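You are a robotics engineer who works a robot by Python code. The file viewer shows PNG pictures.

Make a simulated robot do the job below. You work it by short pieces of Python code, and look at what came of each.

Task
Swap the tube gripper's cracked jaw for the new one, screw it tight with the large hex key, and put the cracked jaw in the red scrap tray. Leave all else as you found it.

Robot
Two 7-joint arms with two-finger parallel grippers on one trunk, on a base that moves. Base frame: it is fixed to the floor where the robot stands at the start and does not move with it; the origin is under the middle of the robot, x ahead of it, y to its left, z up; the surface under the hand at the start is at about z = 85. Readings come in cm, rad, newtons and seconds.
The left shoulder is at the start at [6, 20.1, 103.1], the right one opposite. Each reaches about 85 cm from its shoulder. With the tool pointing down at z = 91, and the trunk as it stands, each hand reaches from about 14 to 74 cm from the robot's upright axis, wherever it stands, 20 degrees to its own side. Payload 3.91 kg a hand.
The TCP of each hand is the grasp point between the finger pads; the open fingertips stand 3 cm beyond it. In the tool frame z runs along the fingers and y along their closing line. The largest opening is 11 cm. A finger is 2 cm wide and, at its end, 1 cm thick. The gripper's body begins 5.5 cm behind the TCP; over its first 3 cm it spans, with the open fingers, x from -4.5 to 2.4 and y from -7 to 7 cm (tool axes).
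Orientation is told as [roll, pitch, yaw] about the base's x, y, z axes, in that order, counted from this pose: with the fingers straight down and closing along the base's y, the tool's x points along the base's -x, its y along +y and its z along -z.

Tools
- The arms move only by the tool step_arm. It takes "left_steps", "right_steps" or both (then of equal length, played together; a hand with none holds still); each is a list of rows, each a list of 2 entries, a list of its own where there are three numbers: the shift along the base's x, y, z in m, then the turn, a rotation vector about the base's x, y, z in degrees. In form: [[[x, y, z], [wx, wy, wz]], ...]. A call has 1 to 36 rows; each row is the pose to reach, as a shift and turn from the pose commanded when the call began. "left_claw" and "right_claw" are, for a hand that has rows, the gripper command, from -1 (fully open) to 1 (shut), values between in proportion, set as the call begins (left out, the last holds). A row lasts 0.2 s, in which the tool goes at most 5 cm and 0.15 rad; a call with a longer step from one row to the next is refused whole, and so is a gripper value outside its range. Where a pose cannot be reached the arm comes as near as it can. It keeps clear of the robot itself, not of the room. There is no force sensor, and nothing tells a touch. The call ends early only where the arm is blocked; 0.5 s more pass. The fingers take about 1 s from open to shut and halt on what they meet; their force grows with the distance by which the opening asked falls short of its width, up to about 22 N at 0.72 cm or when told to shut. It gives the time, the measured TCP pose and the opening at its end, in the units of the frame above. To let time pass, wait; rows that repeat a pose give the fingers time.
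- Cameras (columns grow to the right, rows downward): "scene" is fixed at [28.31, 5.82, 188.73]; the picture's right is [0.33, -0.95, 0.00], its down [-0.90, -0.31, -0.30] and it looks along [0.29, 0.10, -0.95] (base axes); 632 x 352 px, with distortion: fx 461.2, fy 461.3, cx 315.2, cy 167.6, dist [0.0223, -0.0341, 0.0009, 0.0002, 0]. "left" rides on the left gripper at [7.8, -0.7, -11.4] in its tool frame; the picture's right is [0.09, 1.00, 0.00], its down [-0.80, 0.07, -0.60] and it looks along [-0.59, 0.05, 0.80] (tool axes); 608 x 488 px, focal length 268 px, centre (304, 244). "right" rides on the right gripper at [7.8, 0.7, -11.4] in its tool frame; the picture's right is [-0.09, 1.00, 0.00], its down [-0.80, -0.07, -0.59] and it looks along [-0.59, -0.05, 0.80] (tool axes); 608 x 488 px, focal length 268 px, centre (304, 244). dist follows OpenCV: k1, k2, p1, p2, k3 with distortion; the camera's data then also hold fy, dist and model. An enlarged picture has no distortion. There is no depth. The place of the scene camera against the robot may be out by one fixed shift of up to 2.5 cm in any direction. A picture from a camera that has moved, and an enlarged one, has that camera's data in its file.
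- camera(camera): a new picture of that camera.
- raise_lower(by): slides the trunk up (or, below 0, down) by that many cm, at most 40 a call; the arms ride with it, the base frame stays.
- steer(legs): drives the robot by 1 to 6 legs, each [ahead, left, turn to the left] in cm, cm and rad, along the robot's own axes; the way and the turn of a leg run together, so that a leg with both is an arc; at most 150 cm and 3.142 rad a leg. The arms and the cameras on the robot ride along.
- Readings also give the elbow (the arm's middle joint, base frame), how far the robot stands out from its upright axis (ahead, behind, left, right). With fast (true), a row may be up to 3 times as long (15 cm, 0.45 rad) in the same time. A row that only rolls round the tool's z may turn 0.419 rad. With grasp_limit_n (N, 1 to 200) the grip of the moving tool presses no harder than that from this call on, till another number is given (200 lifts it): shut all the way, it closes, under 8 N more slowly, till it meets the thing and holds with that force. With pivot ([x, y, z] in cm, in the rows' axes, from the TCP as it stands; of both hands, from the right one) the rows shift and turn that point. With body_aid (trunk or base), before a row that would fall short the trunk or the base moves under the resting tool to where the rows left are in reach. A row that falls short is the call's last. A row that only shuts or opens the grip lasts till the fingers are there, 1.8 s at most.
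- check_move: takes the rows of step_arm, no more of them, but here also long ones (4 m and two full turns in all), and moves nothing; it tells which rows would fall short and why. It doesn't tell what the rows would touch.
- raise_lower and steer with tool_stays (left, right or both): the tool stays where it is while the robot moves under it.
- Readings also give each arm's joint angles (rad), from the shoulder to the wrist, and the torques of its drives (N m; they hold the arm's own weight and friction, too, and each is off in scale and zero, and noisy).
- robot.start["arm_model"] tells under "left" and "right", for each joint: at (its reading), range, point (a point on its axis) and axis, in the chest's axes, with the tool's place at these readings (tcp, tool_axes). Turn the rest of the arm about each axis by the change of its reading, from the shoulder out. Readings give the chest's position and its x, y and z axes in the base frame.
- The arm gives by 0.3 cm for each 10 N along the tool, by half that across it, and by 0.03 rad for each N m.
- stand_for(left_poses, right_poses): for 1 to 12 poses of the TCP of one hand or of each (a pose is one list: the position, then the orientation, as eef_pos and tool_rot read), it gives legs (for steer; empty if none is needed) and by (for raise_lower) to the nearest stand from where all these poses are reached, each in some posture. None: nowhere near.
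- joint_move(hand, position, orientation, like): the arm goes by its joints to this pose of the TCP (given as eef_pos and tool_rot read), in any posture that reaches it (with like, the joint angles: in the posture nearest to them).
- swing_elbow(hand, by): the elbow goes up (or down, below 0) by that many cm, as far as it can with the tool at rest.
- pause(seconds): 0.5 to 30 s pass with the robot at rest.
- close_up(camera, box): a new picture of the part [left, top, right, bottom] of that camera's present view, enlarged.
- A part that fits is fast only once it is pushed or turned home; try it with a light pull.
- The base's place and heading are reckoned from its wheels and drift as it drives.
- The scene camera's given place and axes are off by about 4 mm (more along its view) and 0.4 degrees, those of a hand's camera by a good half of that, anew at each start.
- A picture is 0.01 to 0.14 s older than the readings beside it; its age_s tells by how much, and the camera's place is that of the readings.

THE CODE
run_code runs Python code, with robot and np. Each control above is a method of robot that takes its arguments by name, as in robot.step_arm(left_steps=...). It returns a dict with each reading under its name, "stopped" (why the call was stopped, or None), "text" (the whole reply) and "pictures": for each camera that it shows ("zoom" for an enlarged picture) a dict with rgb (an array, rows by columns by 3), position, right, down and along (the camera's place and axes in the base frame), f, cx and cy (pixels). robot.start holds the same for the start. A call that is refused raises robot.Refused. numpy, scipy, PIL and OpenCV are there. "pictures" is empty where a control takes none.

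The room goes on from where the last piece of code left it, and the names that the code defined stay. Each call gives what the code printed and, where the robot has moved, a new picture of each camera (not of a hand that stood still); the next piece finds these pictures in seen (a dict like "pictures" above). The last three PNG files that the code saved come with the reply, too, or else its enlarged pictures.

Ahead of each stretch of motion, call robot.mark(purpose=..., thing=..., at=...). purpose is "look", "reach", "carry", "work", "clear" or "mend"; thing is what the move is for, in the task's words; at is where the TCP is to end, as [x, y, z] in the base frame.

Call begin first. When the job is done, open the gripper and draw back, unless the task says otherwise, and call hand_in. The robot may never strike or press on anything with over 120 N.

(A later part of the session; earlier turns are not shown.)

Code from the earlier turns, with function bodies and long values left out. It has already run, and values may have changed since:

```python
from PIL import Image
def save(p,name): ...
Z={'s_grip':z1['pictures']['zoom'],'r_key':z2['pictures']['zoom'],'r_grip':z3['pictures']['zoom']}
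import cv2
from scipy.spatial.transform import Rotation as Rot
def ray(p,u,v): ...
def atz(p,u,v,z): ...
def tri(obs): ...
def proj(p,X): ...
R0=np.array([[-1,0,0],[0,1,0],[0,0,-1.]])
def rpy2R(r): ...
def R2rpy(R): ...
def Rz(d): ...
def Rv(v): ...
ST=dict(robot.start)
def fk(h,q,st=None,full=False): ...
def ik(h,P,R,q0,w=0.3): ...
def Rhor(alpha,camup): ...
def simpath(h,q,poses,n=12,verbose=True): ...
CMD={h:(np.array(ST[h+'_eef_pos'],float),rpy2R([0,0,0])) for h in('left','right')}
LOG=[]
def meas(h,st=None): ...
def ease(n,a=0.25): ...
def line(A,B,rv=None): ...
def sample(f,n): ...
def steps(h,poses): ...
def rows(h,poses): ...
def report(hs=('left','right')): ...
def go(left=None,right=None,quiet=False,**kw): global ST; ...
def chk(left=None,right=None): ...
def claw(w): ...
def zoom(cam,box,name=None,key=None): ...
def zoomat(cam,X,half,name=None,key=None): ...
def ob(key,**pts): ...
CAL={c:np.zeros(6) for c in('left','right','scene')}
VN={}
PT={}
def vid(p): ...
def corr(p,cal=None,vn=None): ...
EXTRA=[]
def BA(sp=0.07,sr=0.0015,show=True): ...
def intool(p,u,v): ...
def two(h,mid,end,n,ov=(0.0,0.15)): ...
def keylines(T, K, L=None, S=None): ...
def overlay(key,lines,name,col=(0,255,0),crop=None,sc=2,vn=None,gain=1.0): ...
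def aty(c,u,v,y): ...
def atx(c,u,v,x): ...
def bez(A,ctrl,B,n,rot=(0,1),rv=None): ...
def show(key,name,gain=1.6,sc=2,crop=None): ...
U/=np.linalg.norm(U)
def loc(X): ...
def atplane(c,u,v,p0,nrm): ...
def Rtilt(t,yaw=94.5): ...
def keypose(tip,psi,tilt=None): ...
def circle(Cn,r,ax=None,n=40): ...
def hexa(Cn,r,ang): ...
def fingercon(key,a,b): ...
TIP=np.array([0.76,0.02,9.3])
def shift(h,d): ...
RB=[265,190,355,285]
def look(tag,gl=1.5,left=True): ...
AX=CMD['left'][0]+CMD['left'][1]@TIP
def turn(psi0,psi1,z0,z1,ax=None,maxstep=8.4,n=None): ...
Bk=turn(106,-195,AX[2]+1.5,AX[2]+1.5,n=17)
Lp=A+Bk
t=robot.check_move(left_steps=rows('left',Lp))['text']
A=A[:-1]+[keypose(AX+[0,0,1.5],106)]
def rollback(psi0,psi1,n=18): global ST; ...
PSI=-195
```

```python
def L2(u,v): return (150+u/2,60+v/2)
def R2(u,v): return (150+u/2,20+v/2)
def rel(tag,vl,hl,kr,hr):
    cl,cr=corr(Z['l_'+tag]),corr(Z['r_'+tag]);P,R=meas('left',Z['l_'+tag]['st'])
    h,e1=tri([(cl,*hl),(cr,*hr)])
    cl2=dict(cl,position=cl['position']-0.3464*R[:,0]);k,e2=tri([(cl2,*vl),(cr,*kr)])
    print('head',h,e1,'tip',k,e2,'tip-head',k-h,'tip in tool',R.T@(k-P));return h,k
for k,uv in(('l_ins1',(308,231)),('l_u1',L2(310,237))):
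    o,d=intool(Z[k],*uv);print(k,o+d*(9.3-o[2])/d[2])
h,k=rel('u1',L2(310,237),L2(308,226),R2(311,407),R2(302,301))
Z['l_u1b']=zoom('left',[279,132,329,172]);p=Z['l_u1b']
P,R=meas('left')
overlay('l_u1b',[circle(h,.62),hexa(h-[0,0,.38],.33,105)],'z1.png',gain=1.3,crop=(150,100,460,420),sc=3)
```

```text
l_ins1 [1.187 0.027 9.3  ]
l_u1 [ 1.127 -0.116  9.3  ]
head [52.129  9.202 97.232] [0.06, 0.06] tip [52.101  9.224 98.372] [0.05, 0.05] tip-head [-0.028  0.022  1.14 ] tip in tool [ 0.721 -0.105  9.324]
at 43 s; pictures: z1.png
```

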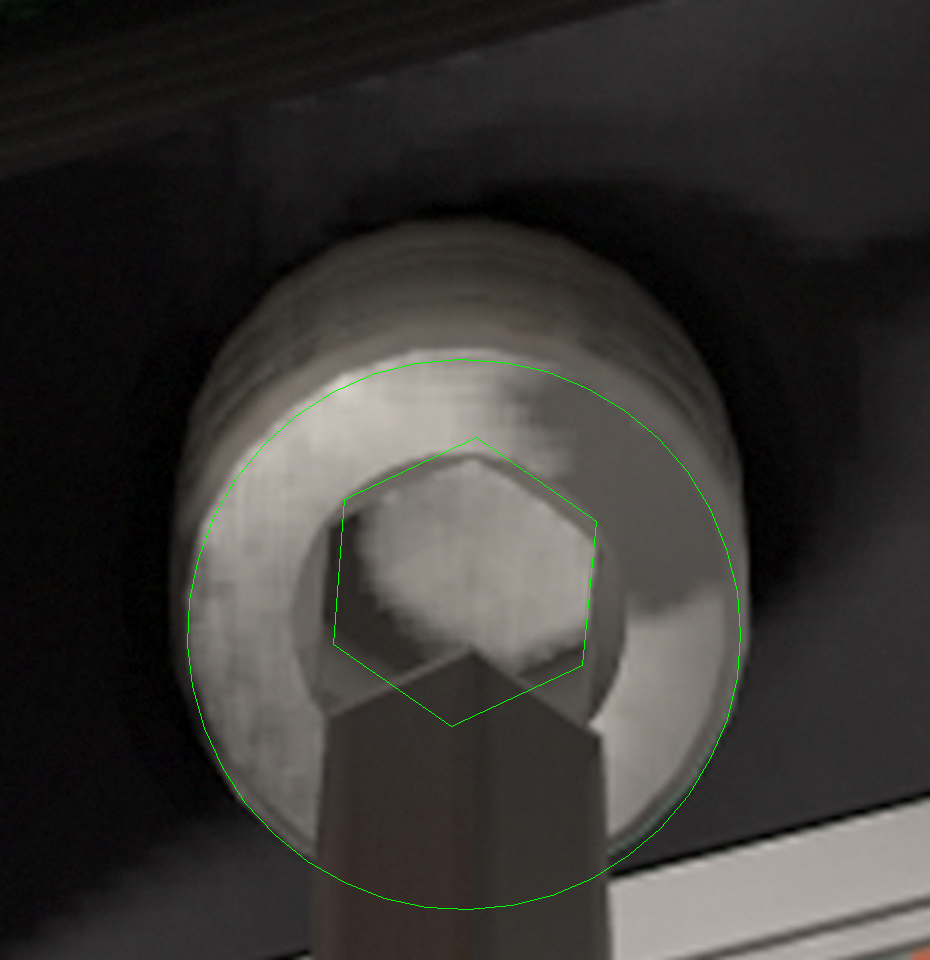

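```python
for kk in('l_grip','l_ho3','l_ins1','l_in1','l_t2','l_u1','l_u1b','r_key2','r_ins1','r_u1'):
    p=Z[kk];P,R=meas(p['cam'],p['st']);print(kk,R.T@(p['position']-P),R.T@p['along'],p['f'],p['cx'],p['cy'])
AX[:2]+=[0.02,-0.02]
def stroke(p0,p1,dz,back,lift=1.0,nxt=None,press=0.0):
    # key hovers at p0; insert, turn, ease off, lift, roll back
    global PSI
    h0=(CMD['left'][0]+CMD['left'][1]@TIP)
    go(left=[keypose(AX+(h0-AX)*[f**3,f**3,f],p0) for f in(0.65,0.3,0.08,0)],quiet=True)
    tq0=ST['left_joint torques'];zin=ST['left_eef_pos'][2]-CMD['left'][0][2]
    pin=zoom('right',RB)
    go(left=turn(p0,p1,AX[2],AX[2]+dz),quiet=True);AX[2]+=dz
    print('in: dz',round(zin,2),'tq',tq0,'| end: tq',ST['left_joint torques'],'w',ST['left_width'],'yaw err',np.degrees(Rot.from_matrix(meas('left')[1]@CMD['left'][1].T).as_rotvec())[2].round(2))
    pend=zoom('right',RB)
    nxt=p0 if nxt is None else nxt
    Lp=[keypose(AX,back)]*2+[keypose(AX+[0,0,z],back) for z in(0.4*lift,0.85*lift,lift)]+[keypose(AX+[0,0,lift],back+(nxt-back)*s) for s in ease(20,.2)]
    go(left=Lp,fast=True,quiet=True);PSI=nxt
    return pin,pend
def strip(ps,name,crop=(230,40,380,440),gain=1.8,sc=2):
    ims=[Image.fromarray((255*(np.asarray(p['rgb'])/255.)**(1/gain)).astype(np.uint8)).crop(crop) for p in ps];w,h=ims[0].size
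    o=Image.new('RGB',(w*len(ims),h));[o.paste(im,(i*w,0)) for i,im in enumerate(ims)];o.resize((o.width*sc,o.height*sc),Image.BICUBIC).save(name)
robot.mark(purpose='work',thing='screw of the cracked jaw',at=list(keypose(AX,110)[0]))
pin,pend=stroke(-195,110,0.104,105.5)
look('u2');strip([Z['r_u1'],pin,pend,Z['r_u2']],'z3.png');report(['left'])
```

```text
l_grip [  7.623  -0.709 -11.335] [-0.594  0.05   0.803] 815.8 621.2 378.2
l_ho3 [  7.79   -0.548 -11.435] [-0.592  0.053  0.804] 1087.7 299.9 321.3
l_ins1 [  7.846  -0.523 -11.388] [-0.59   0.052  0.806] 1806.9 304.0 804.7
l_in1 [  7.72   -0.667 -11.317] [-0.59   0.052  0.805] 1450.2 304.0 645.2
l_t2 [  7.724  -0.842 -11.464] [-0.592  0.056  0.804] 1450.2 304.0 645.2
l_u1 [  7.783  -0.633 -11.458] [-0.592  0.053  0.804] 1450.2 304.0 645.2
l_u1b [  7.783  -0.633 -11.458] [-0.592  0.053  0.804] 3252.3 304.0 1362.7
r_key2 [  8.016   0.639 -11.503] [-0.593 -0.049  0.804] 1078.7 283.8 475.9
r_ins1 [  7.544   0.626 -11.391] [-0.593 -0.052  0.804] 1806.9 270.2 331.8
r_u1 [  7.678   0.703 -11.346] [-0.592 -0.052  0.804] 1373.9 273.2 277.4
in: dz -0.04 tq [-5.7, -13.06, 3.88, -4.57, -0.06, -0.16, -0.03] | end: tq [-6.03, -10.93, 1.0, -6.3, 0.38, -0.21, -0.09] w 0.55 yaw err 0.12
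left P [ 51.45   9.28 107.46] dP [-0.112  0.046  0.181] dR(deg) [ 0.075  0.277 -0.217] w 0.55 
   q [-0.108, 0.635, 0.483, 1.248, -0.578, 1.527, -2.782] tq [-6.41, -12.41, 3.67, -4.9, 0.06, -0.01, 0.0] elbow [25.94, 27.27, 129.33]
clock 56.9 chest [0.21, 0.05, 103.12] stopped None
at 57 s; pictures: scene, left, z1.png, z2.png, z3.png
```

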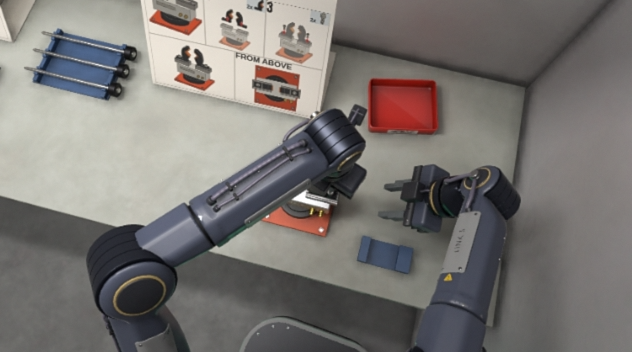

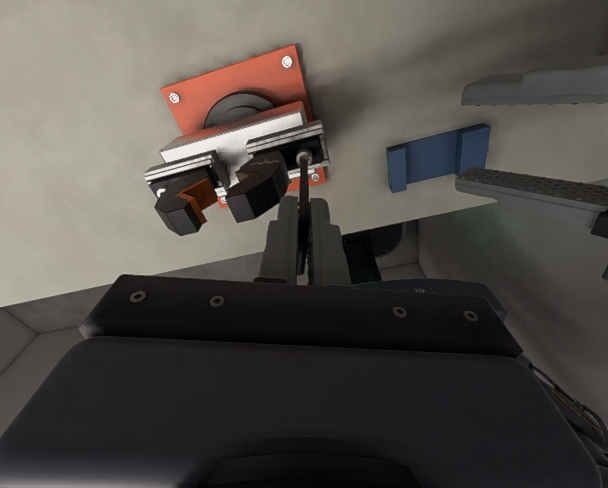

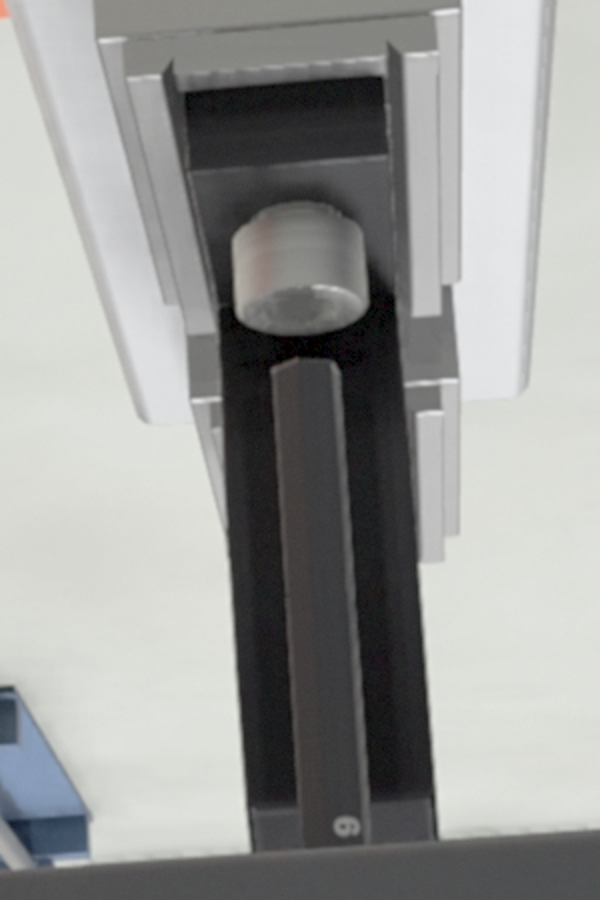

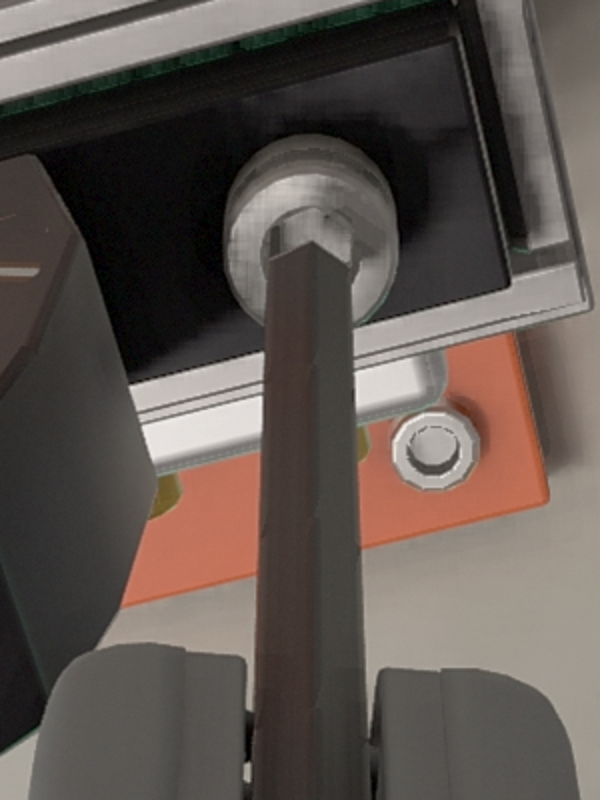

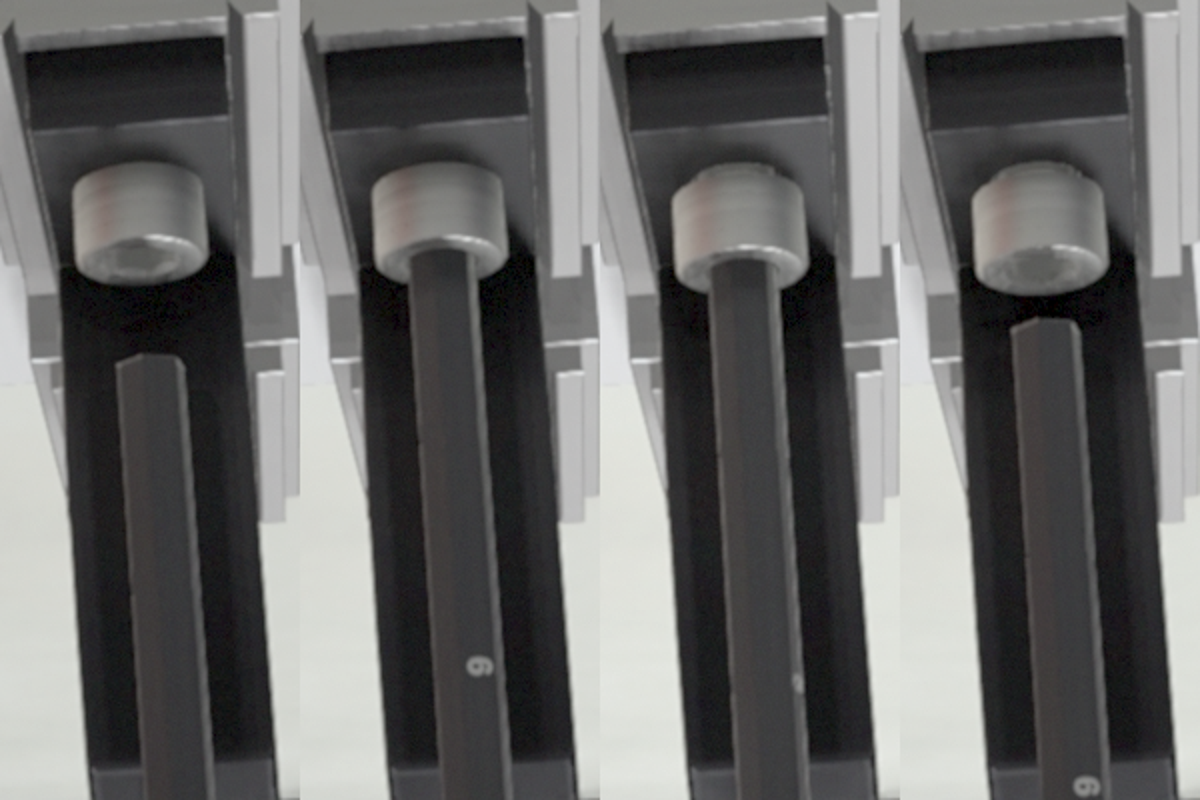

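```python
zoom('scene',[262,2,338,62],None,'s_board');zoom('scene',[304,5,338,30],None,'s_icon')
p=Z['s_board'];c=corr(p);sc0=corr(dict(robot.start['pictures']['scene'],cam='scene'))
b0=atz(sc0,155,84,85.3);b1=atz(sc0,320,120,85.3);ex=(b1-b0)/np.linalg.norm(b1-b0);print(b0,b1)
# lean from the right edge of the board
o,d=ray(sc0,337,0);top=o+d*((b1-o)@ex)/(d@ex);ey=(top-b1)/np.linalg.norm(top-b1);print(top,ey)
def rect(p,x0,x1,y0,y1,res,name):
    c=corr(p);xs=np.arange(x0,x1,res);ys=np.arange(y1,y0,-res);X=b1+xs[None,:,None]*ex+ys[:,None,None]*ey-c['position']
    z=X@c['along'];u=c['cx']+c['f']*(X@c['right'])/z;v=c['cy']+c['f']*(X@c['down'])/z
    Image.fromarray(cv2.remap(np.asarray(p['rgb']),u.astype(np.float32),v.astype(np.float32),cv2.INTER_CUBIC)).save(name)
rect(p,-15,0,10,30,0.02,'z1.png');show('s_icon','z2.png',1.2,1)
```

```text
[66.859 59.174 85.3  ] [71.112 17.608 85.3  ]
[ 84.011  18.928 113.53 ] [0.415 0.042 0.909]
at 57 s; pictures: z1.png, z2.png
```

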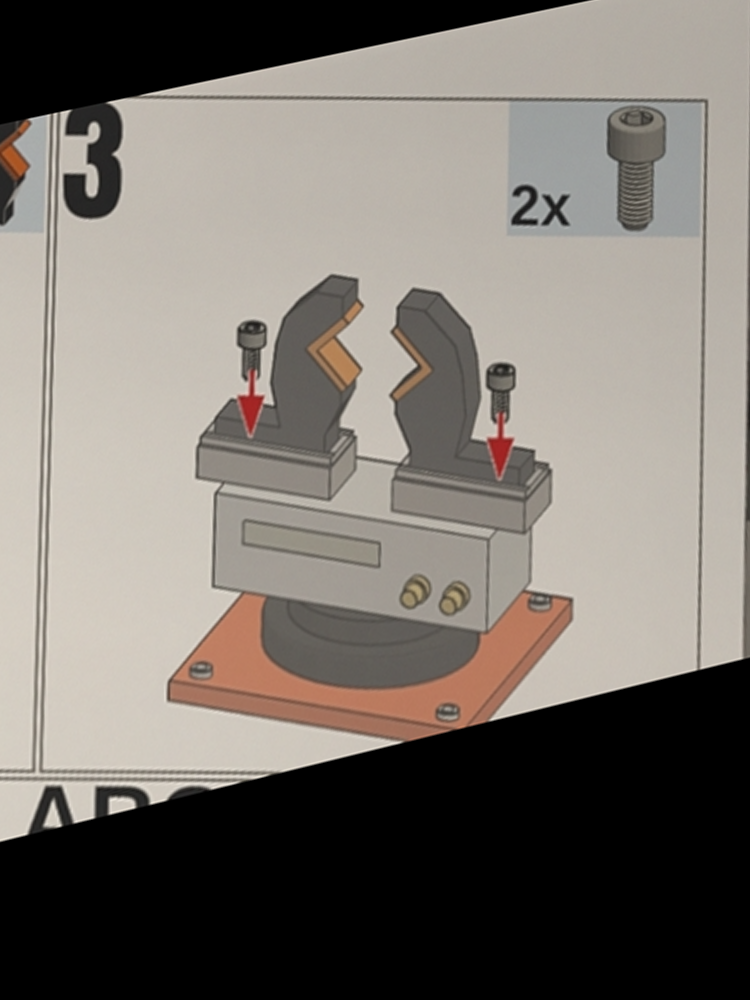

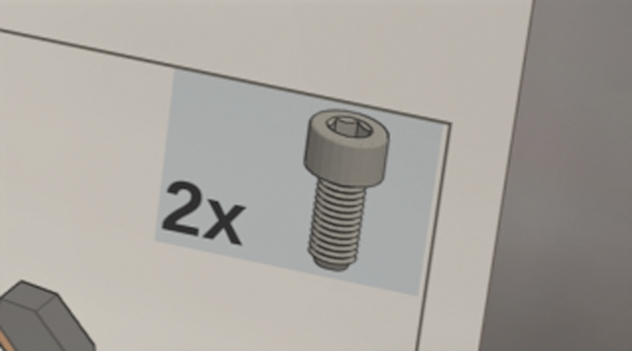

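```python
def gray(p): return cv2.cvtColor(np.asarray(p['rgb']).astype(np.uint8),cv2.COLOR_RGB2GRAY).astype(np.float32)
def match(pa,pb,box,rad=(15,40)):
    a,b=gray(pa),gray(pb);x0,y0,x1,y1=box;X0,Y0=max(0,x0-rad[0]),max(0,y0-rad[1])
    m=cv2.matchTemplate(b[Y0:y1+rad[1],X0:x1+rad[0]],a[y0:y1,x0:x1],cv2.TM_CCOEFF_NORMED);j,i=np.unravel_index(m.argmax(),m.shape)
    def sub(l,c,r): return 0.5*(l-r)/(l-2*c+r)
    di=sub(*m[j,i-1:i+2]) if 0<i<m.shape[1]-1 else 0;dj=sub(*m[j-1:j+2,i]) if 0<j<m.shape[0]-1 else 0
    return np.array([X0+i+di-x0,Y0+j+dj-y0]),float(m.max())
REF=Z['r_u2']
def status(p):
    f,_=match(REF,p,(190,25,390,75),(15,15));h,sh=match(REF,p,(262,150,340,192),(15,60));t,st_=match(REF,p,(278,192,330,225),(15,70))
    return dict(rise=round(0.2+(h-f)[1]*0.0194,3),hx=round((h-f)[0],1),gap=round((t-h)[1]*0.0194,3),tipdx=round((t-h)[0]*.0183,3),q=(round(sh,2),round(st_,2)))
print(status(Z['r_u1']),status(REF))
last=0.2;pics=[]
for i in range(3,6):
    pin,pend=stroke(-195,110,0.104,105.5);p=zoom('right',RB);s=status(p);print(i,s);pics+=[pin,p]
    if s['rise']-last<0.06 or abs(s['tipdx'])>0.06: break
    last=s['rise']
look('u5');strip(pics,'z3.png',crop=(245,60,365,460))
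```

```text
{'rise': np.float64(0.106), 'hx': np.float64(-0.4), 'gap': np.float64(0.435), 'tipdx': np.float64(0.045), 'q': (0.97, 0.97)} {'rise': np.float64(0.2), 'hx': np.float64(-0.0), 'gap': np.float64(-0.0), 'tipdx': np.float64(0.0), 'q': (1.0, 1.0)}
in: dz 0.49 tq [-4.1, -9.53, 2.4, -2.4, -0.17, -0.18, -0.05] | end: tq [-5.5, -10.88, 0.9, -6.68, 0.38, -0.54, -0.07] w 0.55 yaw err 0.18
3 {'rise': np.float64(0.291), 'hx': np.float64(0.2), 'gap': np.float64(-0.021), 'tipdx': np.float64(-0.017), 'q': (0.99, 0.99)}
in: dz 0.43 tq [-4.9, -9.01, 2.26, -3.25, -0.07, -0.16, 0.01] | end: tq [-4.04, -8.16, 1.15, -3.75, 0.53, -0.63, -0.11] w 0.55 yaw err 0.01
4 {'rise': np.float64(0.383), 'hx': np.float64(0.5), 'gap': np.float64(-0.066), 'tipdx': np.float64(-0.147), 'q': (0.97, 0.98)}
at 85 s; pictures: scene, z1.png, z2.png, z3.png
```

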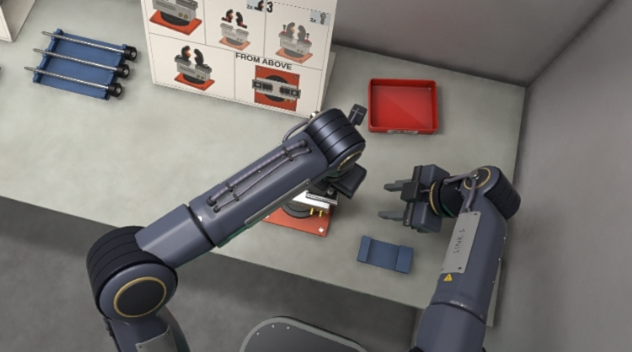

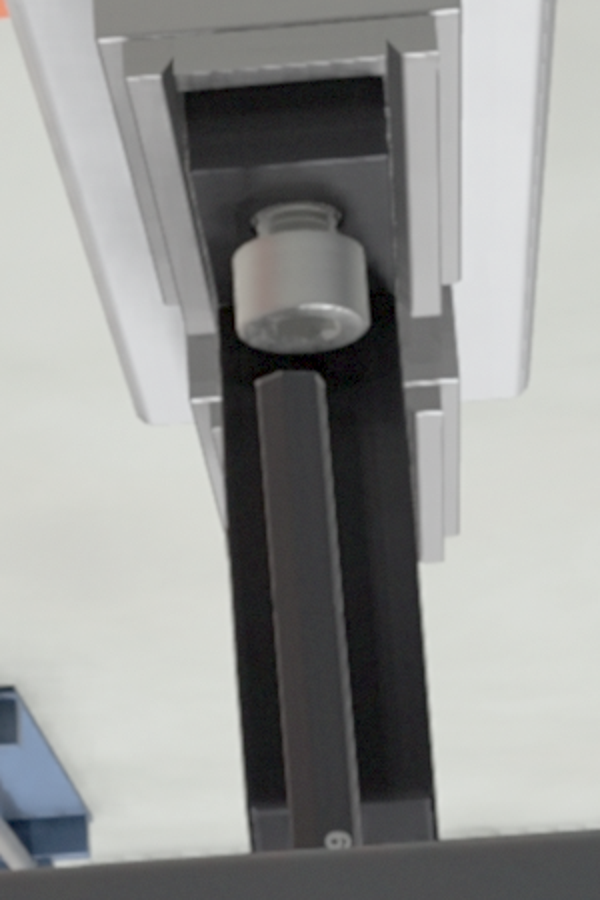

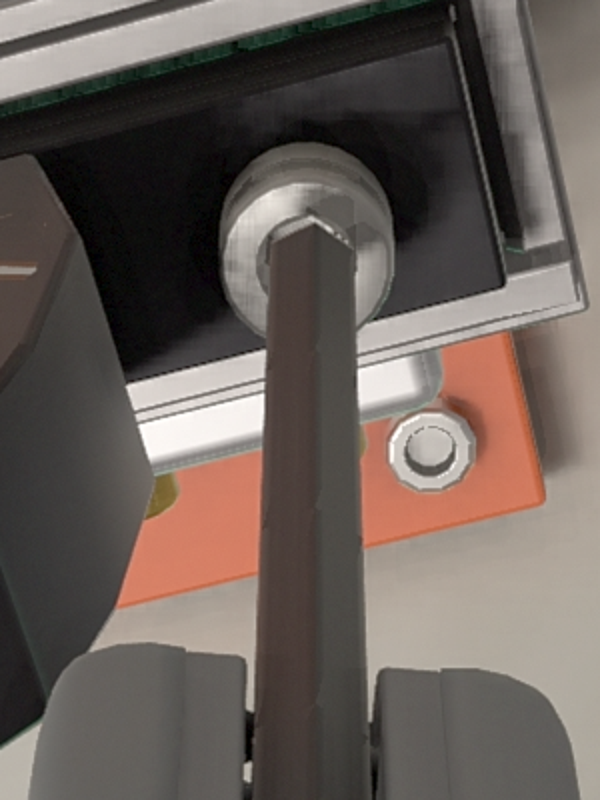

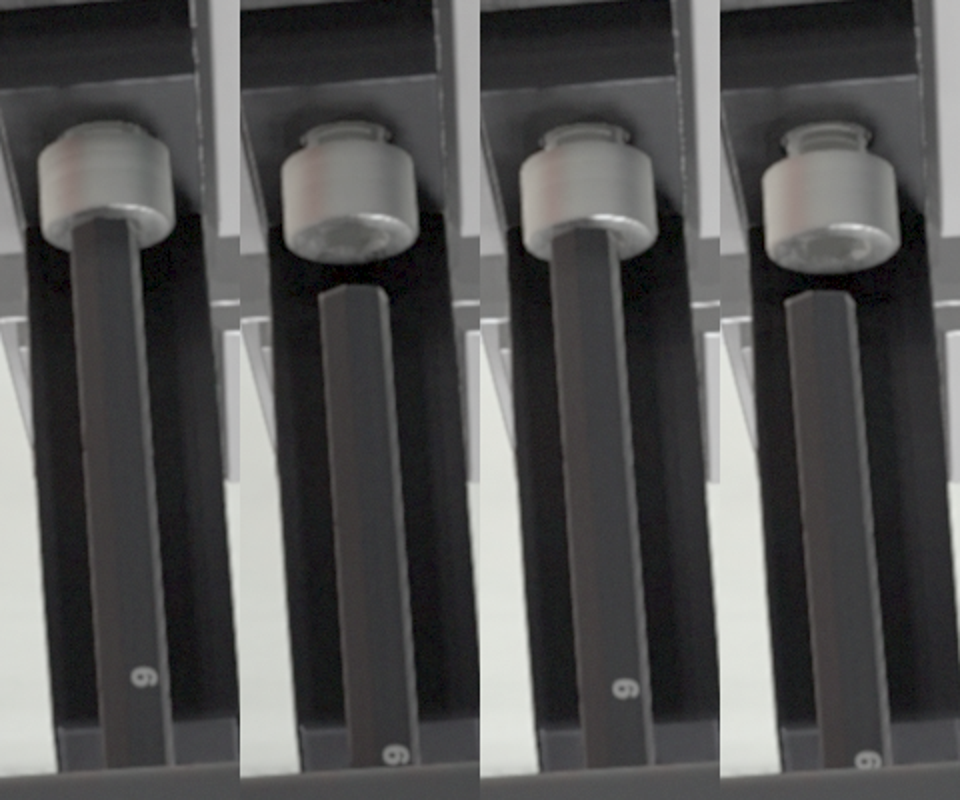

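```python
MOUNT={}
for h in('left','right'):
    ps=[];Ms=[];seenv=set()
    for kk,p in Z.items():
        if p['cam']==h and vid(p) not in seenv:
            seenv.add(vid(p));P,R=meas(h,p['st']);ps.append(R.T@(p['position']-P));Ms.append(R.T@np.c_[p['right'],p['down'],p['along']])
    U_,_,Vt=np.linalg.svd(np.mean(Ms,0));MOUNT[h]=(np.array([7.8,-0.7 if h=='left' else .7,-11.4]),U_@Vt);print(h,np.mean(ps,0),np.std(ps,0),len(ps))
def toolcam(p,cal=None):
    cal=CAL[p['cam']] if cal is None else cal;o,M=MOUNT[p['cam']];o=o+M@cal[:3];M=M@Rot.from_rotvec(cal[3:]).as_matrix()
    return dict(position=o,right=M[:,0],down=M[:,1],along=M[:,2],f=p['f'],cx=p['cx'],cy=p['cy'])
def intool(p,u,v): return ray(toolcam(p),u,v)
def fingercon(key,a,b):
    p=Z[key]
    def e(cal,vn,pt):
        q=toolcam(p,cal[p['cam']]);X=[atz(q,*uv,3.0) for uv in(a,b)]
        return np.array([(X[0][1]+X[1][1])/2/0.015,((X[0][0]+X[1][0])/2-1.0)/0.05,(X[0][0]-X[1][0])/0.03])
    return e
EXTRA[:]=[fingercon('l_ho3',(185.5,121),(417.5,141)),fingercon('l_u1',L2(245,657),L2(381,669)),fingercon('r_key2',(149,286),(435,261)),fingercon('r_key4',(188,124),(392,105))]
BA(sp=0.09,show=False);print(CAL,[e(CAL,VN,PT) for e in EXTRA],PT['sR'])
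for k,uv in(('l_ins1',(308,231)),('l_u1',L2(310,237)),('l_u2',L2(309,240)),('l_u5',L2(314,221))):
    print(k,atz(toolcam(Z[k]),*uv,9.3)-[.3464,0,0])
_=rel('u1',L2(310,237),L2(308,226),R2(311,407),R2(302,301))
_=rel('u2',L2(309,240),L2(311,254),R2(306,371),R2(302,310))
_=rel('u5',L2(314,221),L2(307,264),R2(290,383),R2(303,329))
strip([pin,pend],'z1.png');show('l_u5','z2.png',1.5,5,crop=(240,120,370,250));show('l_u2','z3.png',1.5,5,crop=(240,120,370,250))
```

```text
left [  7.795  -0.642 -11.42 ] [0.089 0.102 0.059] 12
right [  7.714   0.673 -11.405] [0.179 0.052 0.079] 12
{'left': array([ 0.056, -0.24 , -0.039,  0.003, -0.   ,  0.001]), 'right': array([-0.17 , -0.075, -0.108,  0.001, -0.003,  0.002]), 'scene': array([ 1.825, -0.076,  0.56 , -0.008, -0.001, -0.001])} [array([ 0.041, -0.569,  0.799]), array([-0.341, -0.566,  0.23 ]), array([ 0.4  , -0.521, -0.582]), array([-0.003, -0.117, -0.958])] [52.141  9.015 97.06 ]
l_ins1 [0.752 0.007 9.3  ]
l_u1 [ 0.838 -0.033  9.3  ]
l_u2 [ 0.816 -0.038  9.3  ]
l_u5 [ 0.954 -0.014  9.3  ]
head [52.153  9.057 97.216] [0.006, 0.006] tip [52.124  9.078 98.351] [0.006, 0.006] tip-head [-0.028  0.021  1.135] tip in tool [0.782 0.03  9.345]
head [52.165  9.028 97.317] [0.022, 0.022] tip [52.158  9.077 97.957] [0.014, 0.014] tip-head [-0.007  0.05   0.64 ] tip in tool [0.784 0.01  9.499]
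head [52.108  8.977 97.575] [0.057, 0.057] tip [52.273  8.931 98.161] [0.06, 0.06] tip-head [ 0.165 -0.046  0.587] tip in tool [ 0.877 -0.041  9.326]
at 85 s; pictures: z1.png, z2.png, z3.png
```

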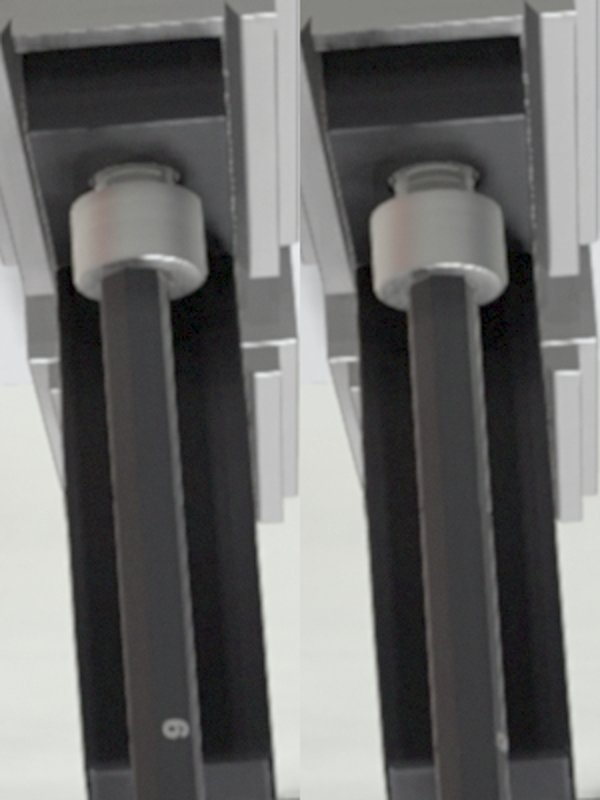

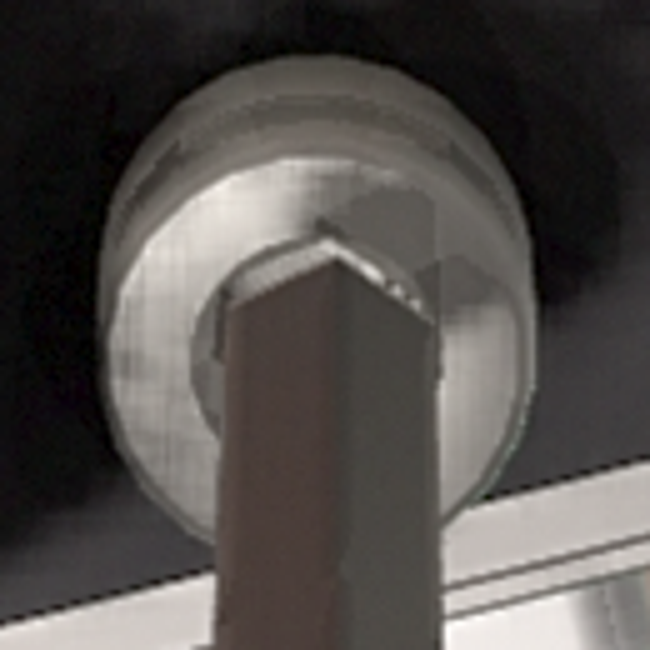

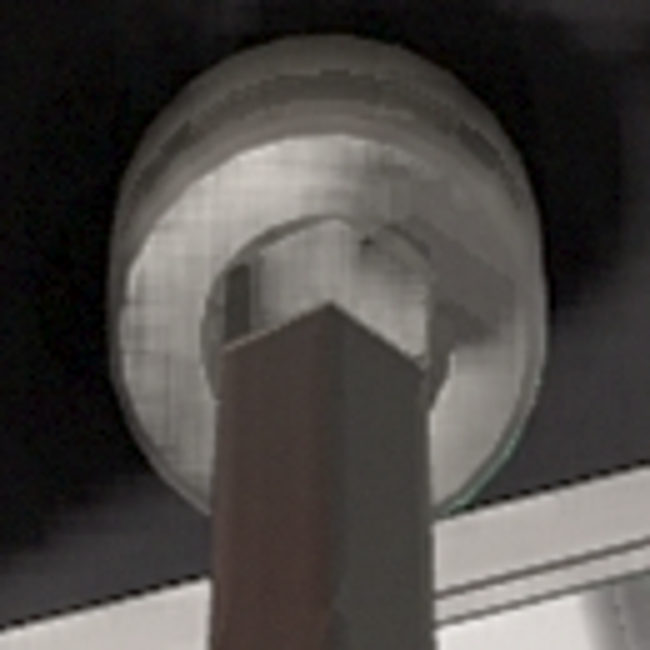

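```python
def edges(p,row,x0=270,x1=350):
    g=gray(p)[row-2:row+3].mean(0);g=np.sqrt(g+2);d=np.gradient(cv2.GaussianBlur(g[None],(0,0),0.8)[0]);seg=d[x0:x1]
    return x0+seg.argmax(),x0+seg.argmin()
for tag in('key6','u1','u2','u5'):
    p=Z['r_'+tag];c=corr(p);e=[(r,edges(p,r)) for r in(240,300,360,400)];X=np.array([aty(c,(a+b)/2,r,9.03) for r,(a,b) in e])
    print(tag,e,'lean dx/dz deg',np.degrees(np.polyfit(X[:,2],X[:,0],1)[0]).round(2))
for tag,a,b in(('u2',R2(306,371),R2(337,840)),('u5',R2(290,383),R2(327.5,840))):
    c=corr(Z['r_'+tag]);A_,B_=aty(c,*a,9.03),aty(c,*b,9.03);print(tag,np.degrees((B_-A_)[0]/(B_-A_)[2]))
LB=[259,125,349,215]
LREF=Z['l_u2'];RREF=Z['r_u2']
def locate(pl,pr,verbose=True):
    hl,q1=match(LREF,pl,(256,122,356,165),(20,30));vl,q2=match(LREF,pl,(283,180,328,215),(15,30))
    hr,q3=match(RREF,pr,(262,150,340,192),(15,60));kr,q4=match(RREF,pr,(278,194,330,225),(15,70))
    return hl,vl,hr,kr,np.round([q1,q2,q3,q4],2)
for tag in('u1','u2','u5'):
    hl,vl,hr,kr,q=locate(Z['l_'+tag],Z['r_'+tag]);print(tag,'hl',hl*2+(311,254),'vl',vl*2+(309,240),'hr',hr*2+(302,310),'kr',kr*2+(306,371),q)
```

```text
key6 [(240, (np.int64(284), np.int64(321))), (300, (np.int64(287), np.int64(324))), (360, (np.int64(290), np.int64(328))), (400, (np.int64(292), np.int64(270)))] lean dx/dz deg 8.87
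u1 [(240, (np.int64(288), np.int64(323))), (300, (np.int64(292), np.int64(327))), (360, (np.int64(296), np.int64(270))), (400, (np.int64(299), np.int64(272)))] lean dx/dz deg 12.57
u2 [(240, (np.int64(287), np.int64(322))), (300, (np.int64(291), np.int64(326))), (360, (np.int64(295), np.int64(270))), (400, (np.int64(297), np.int64(271)))] lean dx/dz deg 12.62
u5 [(240, (np.int64(279), np.int64(314))), (300, (np.int64(284), np.int64(319))), (360, (np.int64(289), np.int64(270))), (400, (np.int64(291), np.int64(271)))] lean dx/dz deg 10.56
u2 0.16682188799542044
u5 -0.794225415241686
u1 hl [308.511 228.398] vl [306.67  217.637] hr [301.862 300.658] kr [310.83  406.478] [0.98 0.71 0.97 0.97]
u2 hl [310.999 253.98 ] vl [309.085 239.985] hr [302.    310.012] kr [306.    370.996] [1. 1. 1. 1.]
u5 hl [306.176 261.845] vl [312.409 223.485] hr [302.634 328.87 ] kr [290.602 383.023] [0.97 0.66 0.97 0.98]
at 85 s; pictures: none, as the robot has not moved
```

```python
from scipy.ndimage import map_coordinates
def vertex(pl):
    g=np.sqrt(gray(pl));best=(-1e9,0,0);t=np.linspace(0.1,0.9,12)
    ex=np.r_[-21.5*t,19*t];ey=np.r_[9.5*t,13*t]
    for u in np.arange(297,314,.5):
        for v in np.arange(150,205,.5):
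            d=map_coordinates(g,[v+ey-1.5,u+ex],order=1)-map_coordinates(g,[v+ey+1.5,u+ex],order=1)
            ins=map_coordinates(g,[np.r_[v+ey+4,v+ey+10],np.r_[u+ex*.8,u+ex*.8]],order=1)
            s=np.minimum(d,2.0).mean()-0.6*ins.mean()
            if s>best[0]: best=(s,u,v)
    return np.array(best[1:])
for tag in('u1','u2','u5'): print(tag,(vertex(Z['l_'+tag])-(150,60))*2)
KT=Rv([0,-1.0,0])
def keypose(tip,psi):
    R=Rz(psi)@R0@KT;return (np.array(tip,float)-R@TIP,R)
def sight(tag):
    pl=zoom('left',LB,None,'l_'+tag);pr=zoom('right',RB,None,'r_'+tag)
    hl,_,hr,kr,q=locate(pl,pr);vl=vertex(pl);f,_=match(RREF,pr,(190,25,390,75),(15,15))
    cl,cr=corr(pl),corr(pr);P,R=meas('left')
    h,_=tri([(cl,*(hl+L2(311,254))),(cr,*(hr+R2(302,310)))]);k,_=tri([(dict(cl,position=cl['position']-0.3464*R[:,0]),*vl),(cr,*(kr+R2(306,371)))])
    tt=atz(toolcam(pl),*vl,9.3)-[.3464,0,0];rise=0.2+(hr-f)[1]*0.0218
    print(tag,'tip-head',k-h,'tip in tool',tt,'rise',round(rise,3),'hx',round((hr-f)[0],1),q)
    return k-h,tt,rise
def aim(d,tt,depth=0.43):
    global TIP,AX
    TIP=np.array([tt[0]-0.02,tt[1],9.3])
    AX=CMD['left'][0]+CMD['left'][1]@TIP-d-[0,0,depth];print('   AX',AX)
d,tt,rise=sight('u5b');aim(d,tt)
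pin,pend=stroke(-195,110,0.104,105.5)
d,tt,rise=sight('u6');strip([pin,pend,Z['r_u6']],'z1.png');show('l_u6','z2.png',1.5,4,crop=(240,120,370,250))
```

```text
u1 [310. 239.]
u2 [312. 242.]
u5 [314. 224.]
u5b tip-head [ 0.143 -0.048  0.594] tip in tool [ 0.933 -0.012  9.3  ] rise 0.406 hx 0.5 [0.97 0.66 0.97 0.98]
   AX [52.305  9.057 97.163]
in: dz 0.02 tq [-5.59, -13.69, 3.72, -4.55, 0.02, -0.03, -0.04] | end: tq [-6.08, -10.8, 0.35, -5.47, 0.08, -0.08, -0.08] w 0.55 yaw err 0.18
u6 tip-head [-0.101  0.033  0.621] tip in tool [ 0.953 -0.028  9.3  ] rise 0.503 hx -1.1 [0.98 0.85 0.99 0.99]
at 99 s; pictures: scene, z1.png, z2.png
```

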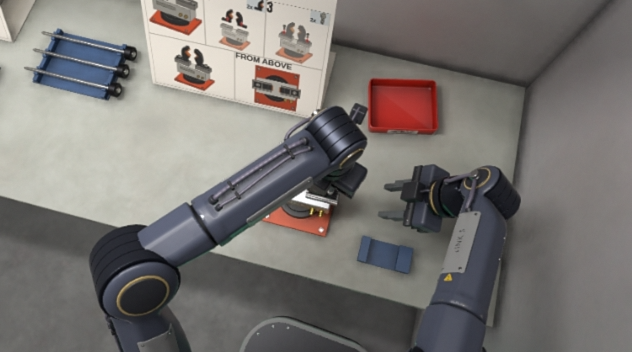

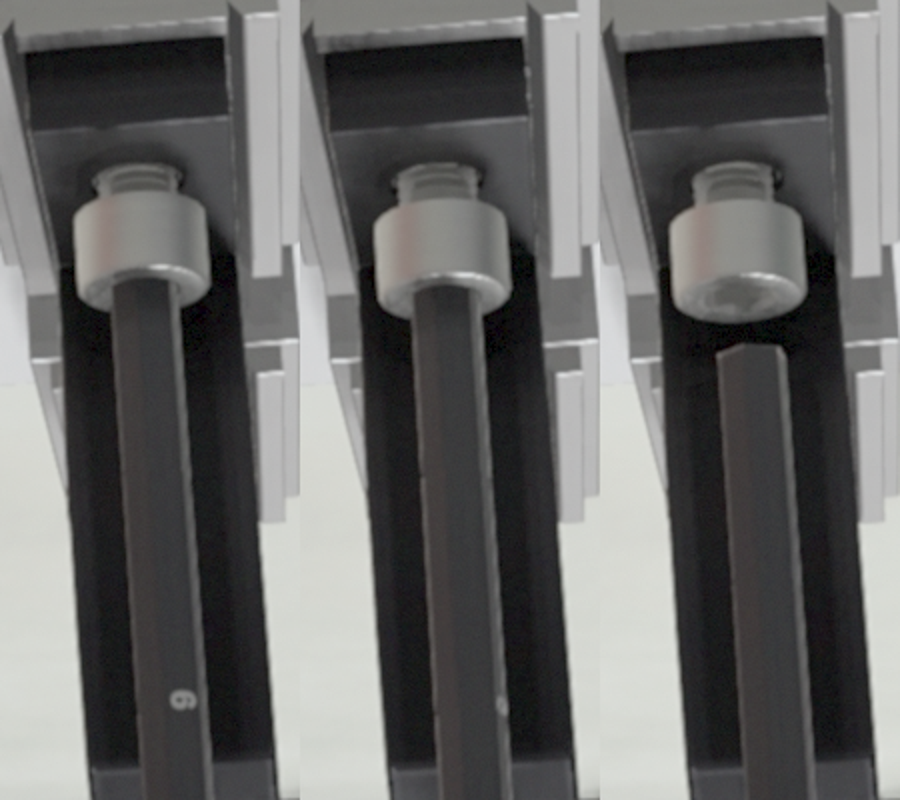

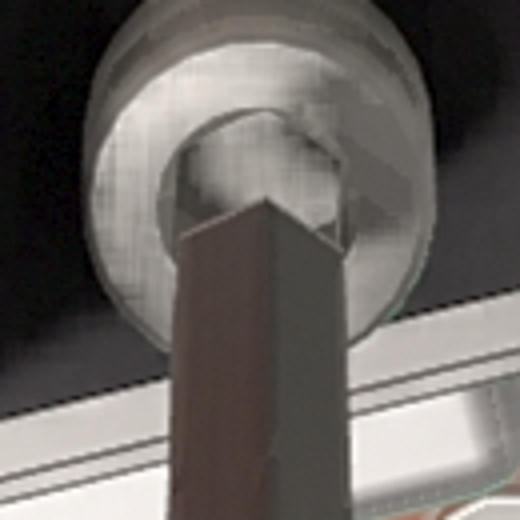

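```python
d2=d+[0.02,0,0];aim(d2,tt)
h0=(CMD['left'][0]+CMD['left'][1]@TIP)
go(left=[keypose(AX+(h0-AX)*[f**3,f**3,f],-195) for f in(0.65,0.3,0.08,0)])
pin=zoom('right',RB)
def headpos(p):
    f,_=match(RREF,p,(190,25,390,75),(15,15));h,q=match(RREF,p,(262,130,340,165),(15,60));return np.round([(h-f)[0],0.2+(h-f)[1]*0.0218,q],3)
print(headpos(Z['r_u5']),headpos(Z['r_u6']),headpos(pin))
if ST['left_eef_pos'][2]-CMD['left'][0][2]<0.25:
    go(left=turn(-195,-10,AX[2],AX[2]+0.06));AX[2]+=0.06;PSI=-10
    pend=zoom('right',RB);print(headpos(pend));strip([Z['r_u6'],pin,pend],'z1.png',crop=(230,60,380,260),sc=3)
```

```text
AX [52.409  9.034 97.216]
left P [ 51.39   9.24 106.48] dP [-0.267  0.034 -0.051] dR(deg) [-0.029  0.337  0.243] w 0.55 
   q [-0.117, 0.648, 0.461, 1.25, -0.569, 1.524, -2.782] tq [-5.68, -12.97, 3.65, -4.66, 0.02, -0.08, -0.03] elbow [26.14, 27.3, 129.2]
clock 100.3 chest [0.24, 0.03, 103.14] stopped None
[0.508 0.403 0.943] [-1.222  0.499  0.941] [-1.209  0.499  0.94 ]
left P [ 53.06   8.88 106.54] dP [-0.113 -0.048 -0.051] dR(deg) [ 0.383  0.191 -0.193] w 0.55 
   q [-0.499, 0.642, -0.195, 1.208, -0.223, 1.407, 0.206] tq [-6.41, -12.17, 1.77, -6.23, -0.02, -0.31, -0.07] elbow [24.01, 20.05, 131.65]
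clock 106.0 chest [0.25, 0.05, 103.13] stopped None
[-0.853  0.549  0.921]
at 106 s; pictures: scene, left, z1.png
```

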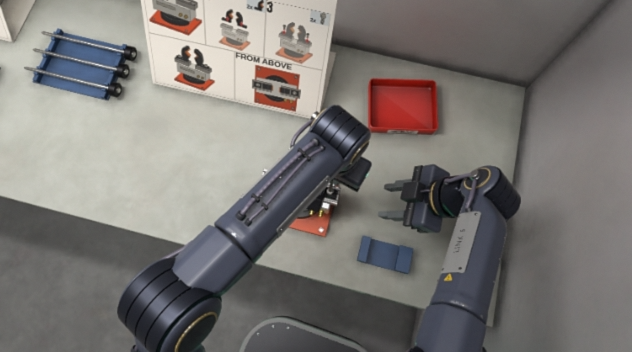

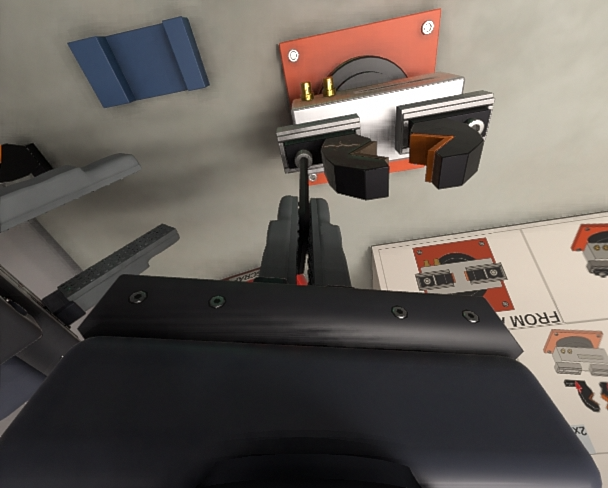

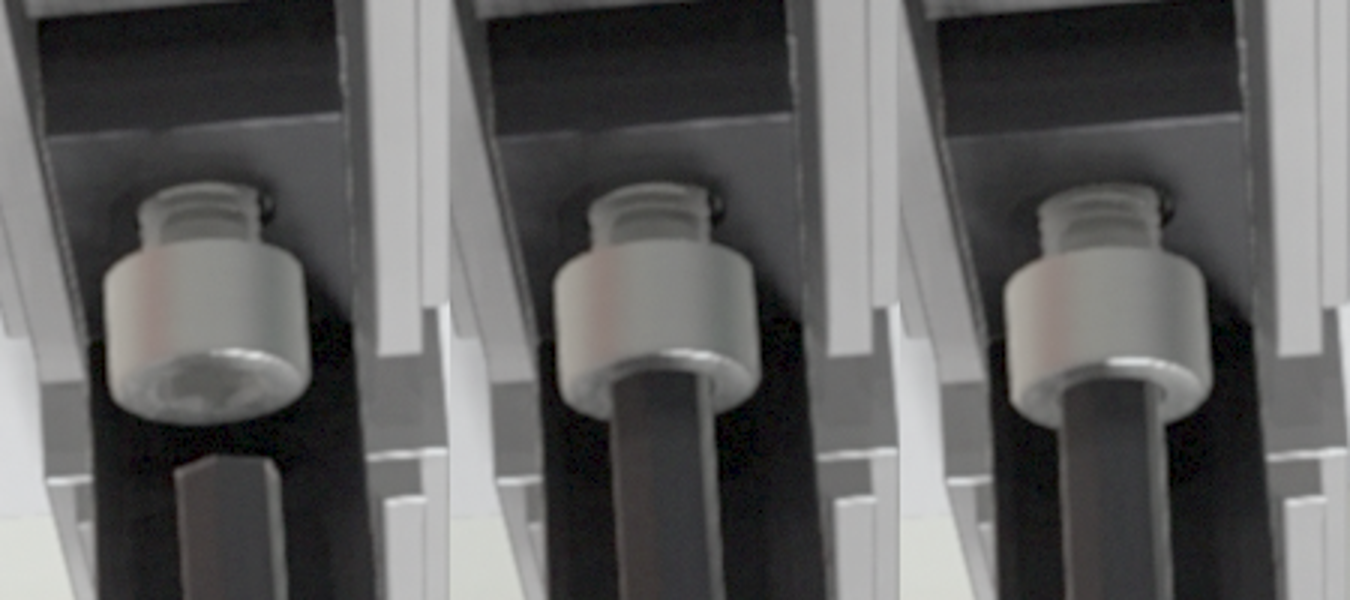

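```python
go(left=turn(-10,110,AX[2],AX[2]+0.04));AX[2]+=0.04;PSI=110
pend2=zoom('right',RB);print(headpos(pend2));pl=zoom('left',LB)
strip([Z['r_u6'],pend,pend2],'z1.png',crop=(230,60,380,260),sc=3);show(pl,'z2.png',1.5,3,crop=(200,90,410,300))
```

```text
left P [ 52.02   9.77 106.71] dP [-0.098  0.022  0.079] dR(deg) [ 0.132  0.231 -0.103] w 0.55 
   q [-0.766, 0.696, -0.681, 1.239, 0.056, 1.408, 2.103] tq [-6.38, -11.6, 0.28, -5.83, 0.13, -0.54, 0.02] elbow [21.54, 14.95, 132.76]
clock 110.0 chest [0.24, 0.04, 103.11] stopped None
[-0.862  0.505  0.917]
at 110 s; pictures: scene, left, z1.png, z2.png
```

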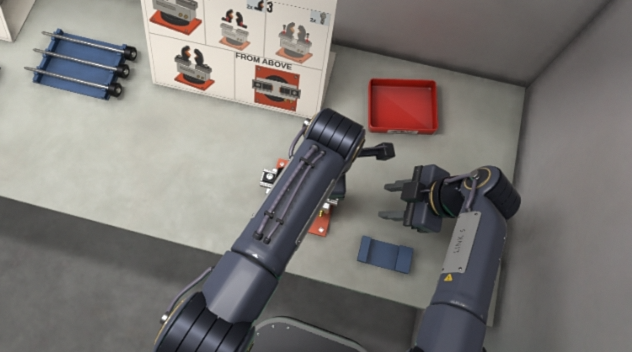

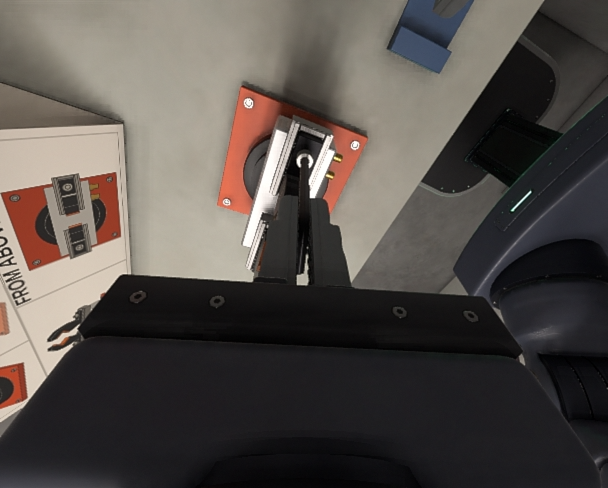

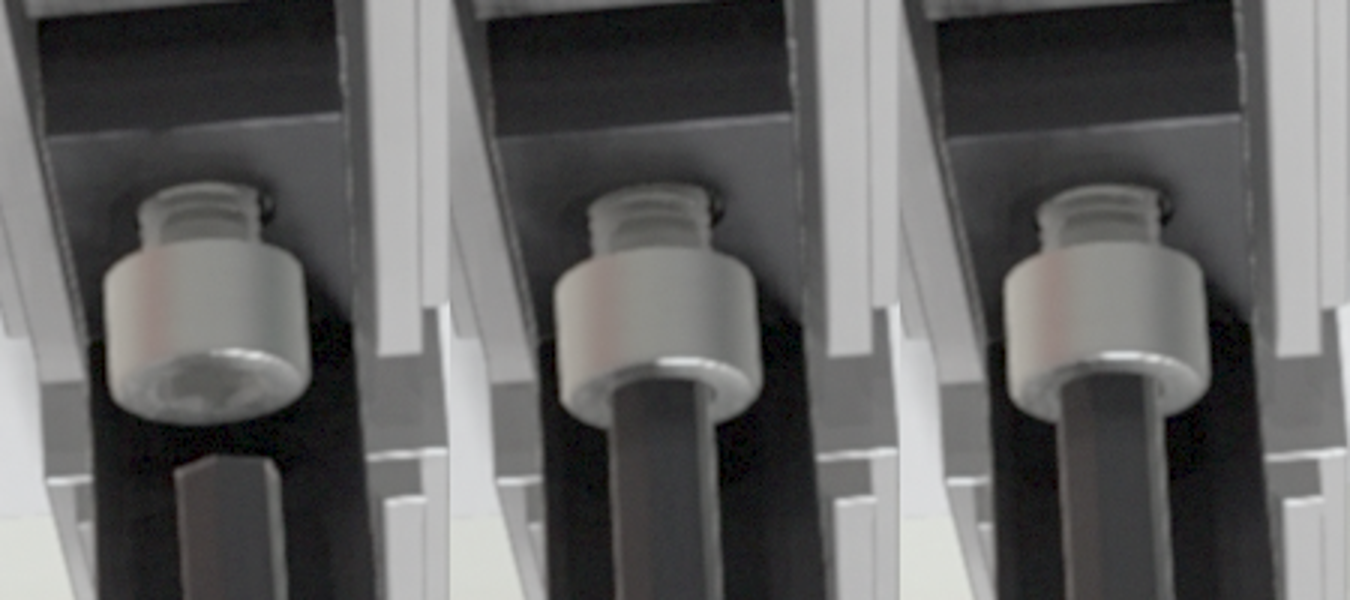

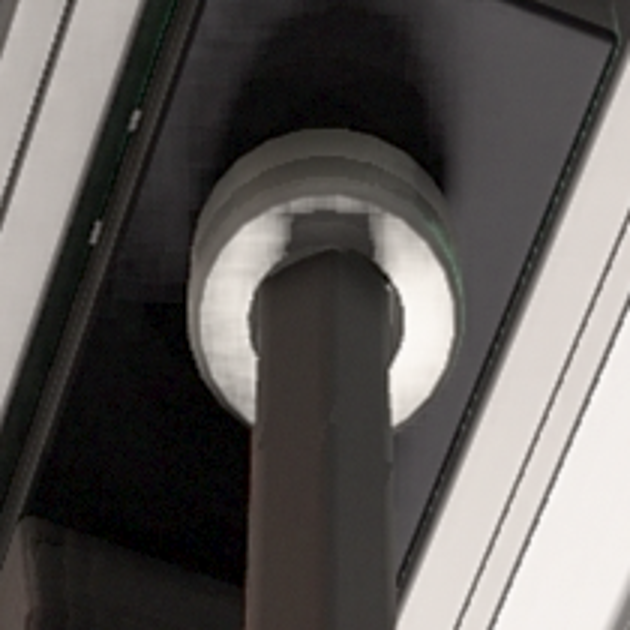

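```python
zoom('scene',[455,220,500,270],None,'s_new2');show('s_new2','z1.png',1.8,2);show('l_new3','z2.png',2.4,2)
SR=PT['sR'].copy()
GJ=(SR+3.0*U+[0,0,5.5],Rz(94.5)@R0)
Rp=bez(CMD['right'],[[52.6,2,103.5]],GJ,14,rot=(0,.75))
q=np.array(ST['right_joint angles'])
for P,R in Rp: q,e=ik('right',P,R,q)
print(q,e,fk('right',q,full=True)[2][3])
for nm,B in dict(lift=(GJ[0]+[0,0,4],GJ[1]),park=(np.array([58,-3,92.5]),GJ[1]),new=(np.array([53,-24,92.5]),Rz(184.5)@R0),slot=GJ,tray=(np.array([78,0,93]),GJ[1])).items():
    A=fk('right',q)
    for P,R in sample(line(A,B),10): q,e=ik('right',P,R,q)
    print(nm,q,round(e,3),fk('right',q,full=True)[2][3])
r=robot.check_move(right_steps=rows('right',Rp[-1:]+[(GJ[0]+[0,0,4],GJ[1]),(np.array([58,-3,106.]),GJ[1]),(np.array([58,-3,92.5]),GJ[1]),(np.array([58,-3,100]),GJ[1]),(np.array([53,-24,100]),Rz(184.5)@R0),(np.array([53,-24,92.5]),Rz(184.5)@R0)]))
print(r['text'])
```

```text
[-1.039  1.245 -1.107  0.835 -2.456 -1.581  1.817] 0.0002302702767394037 [ 22.35    2.053 122.755]
lift [-1.011  1.216 -1.116  0.716 -2.467 -1.69   1.854] 0.0 [ 22.947   1.038 123.364]
park [-0.82   1.244 -1.095  1.092 -2.454 -1.301  1.456] 0.0 [ 27.96   -1.896 121.327]
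new [-0.529  0.816 -0.875  1.477 -2.852 -1.028 -0.366] 0.0 [ 27.374 -16.438 129.122]
slot [-1.041  1.249 -1.118  0.835 -2.446 -1.584  1.813] 0.001 [ 22.315   2.16  122.663]
tray [-0.324  1.52  -1.114  0.045 -2.366 -1.533  1.749] 8.609 [ 38.107 -10.655 108.389]
right hand would fall short: row 1, 2, 3, 4, 5, 6 (row 1: the arm would meet the other arm; short by 9.6 cm and 0.384 rad; another posture of the arm reaches the last pose; with body_aid the robot looks for a place from which the rows are in reach)
at 110 s; pictures: scene, z1.png, z2.png
```

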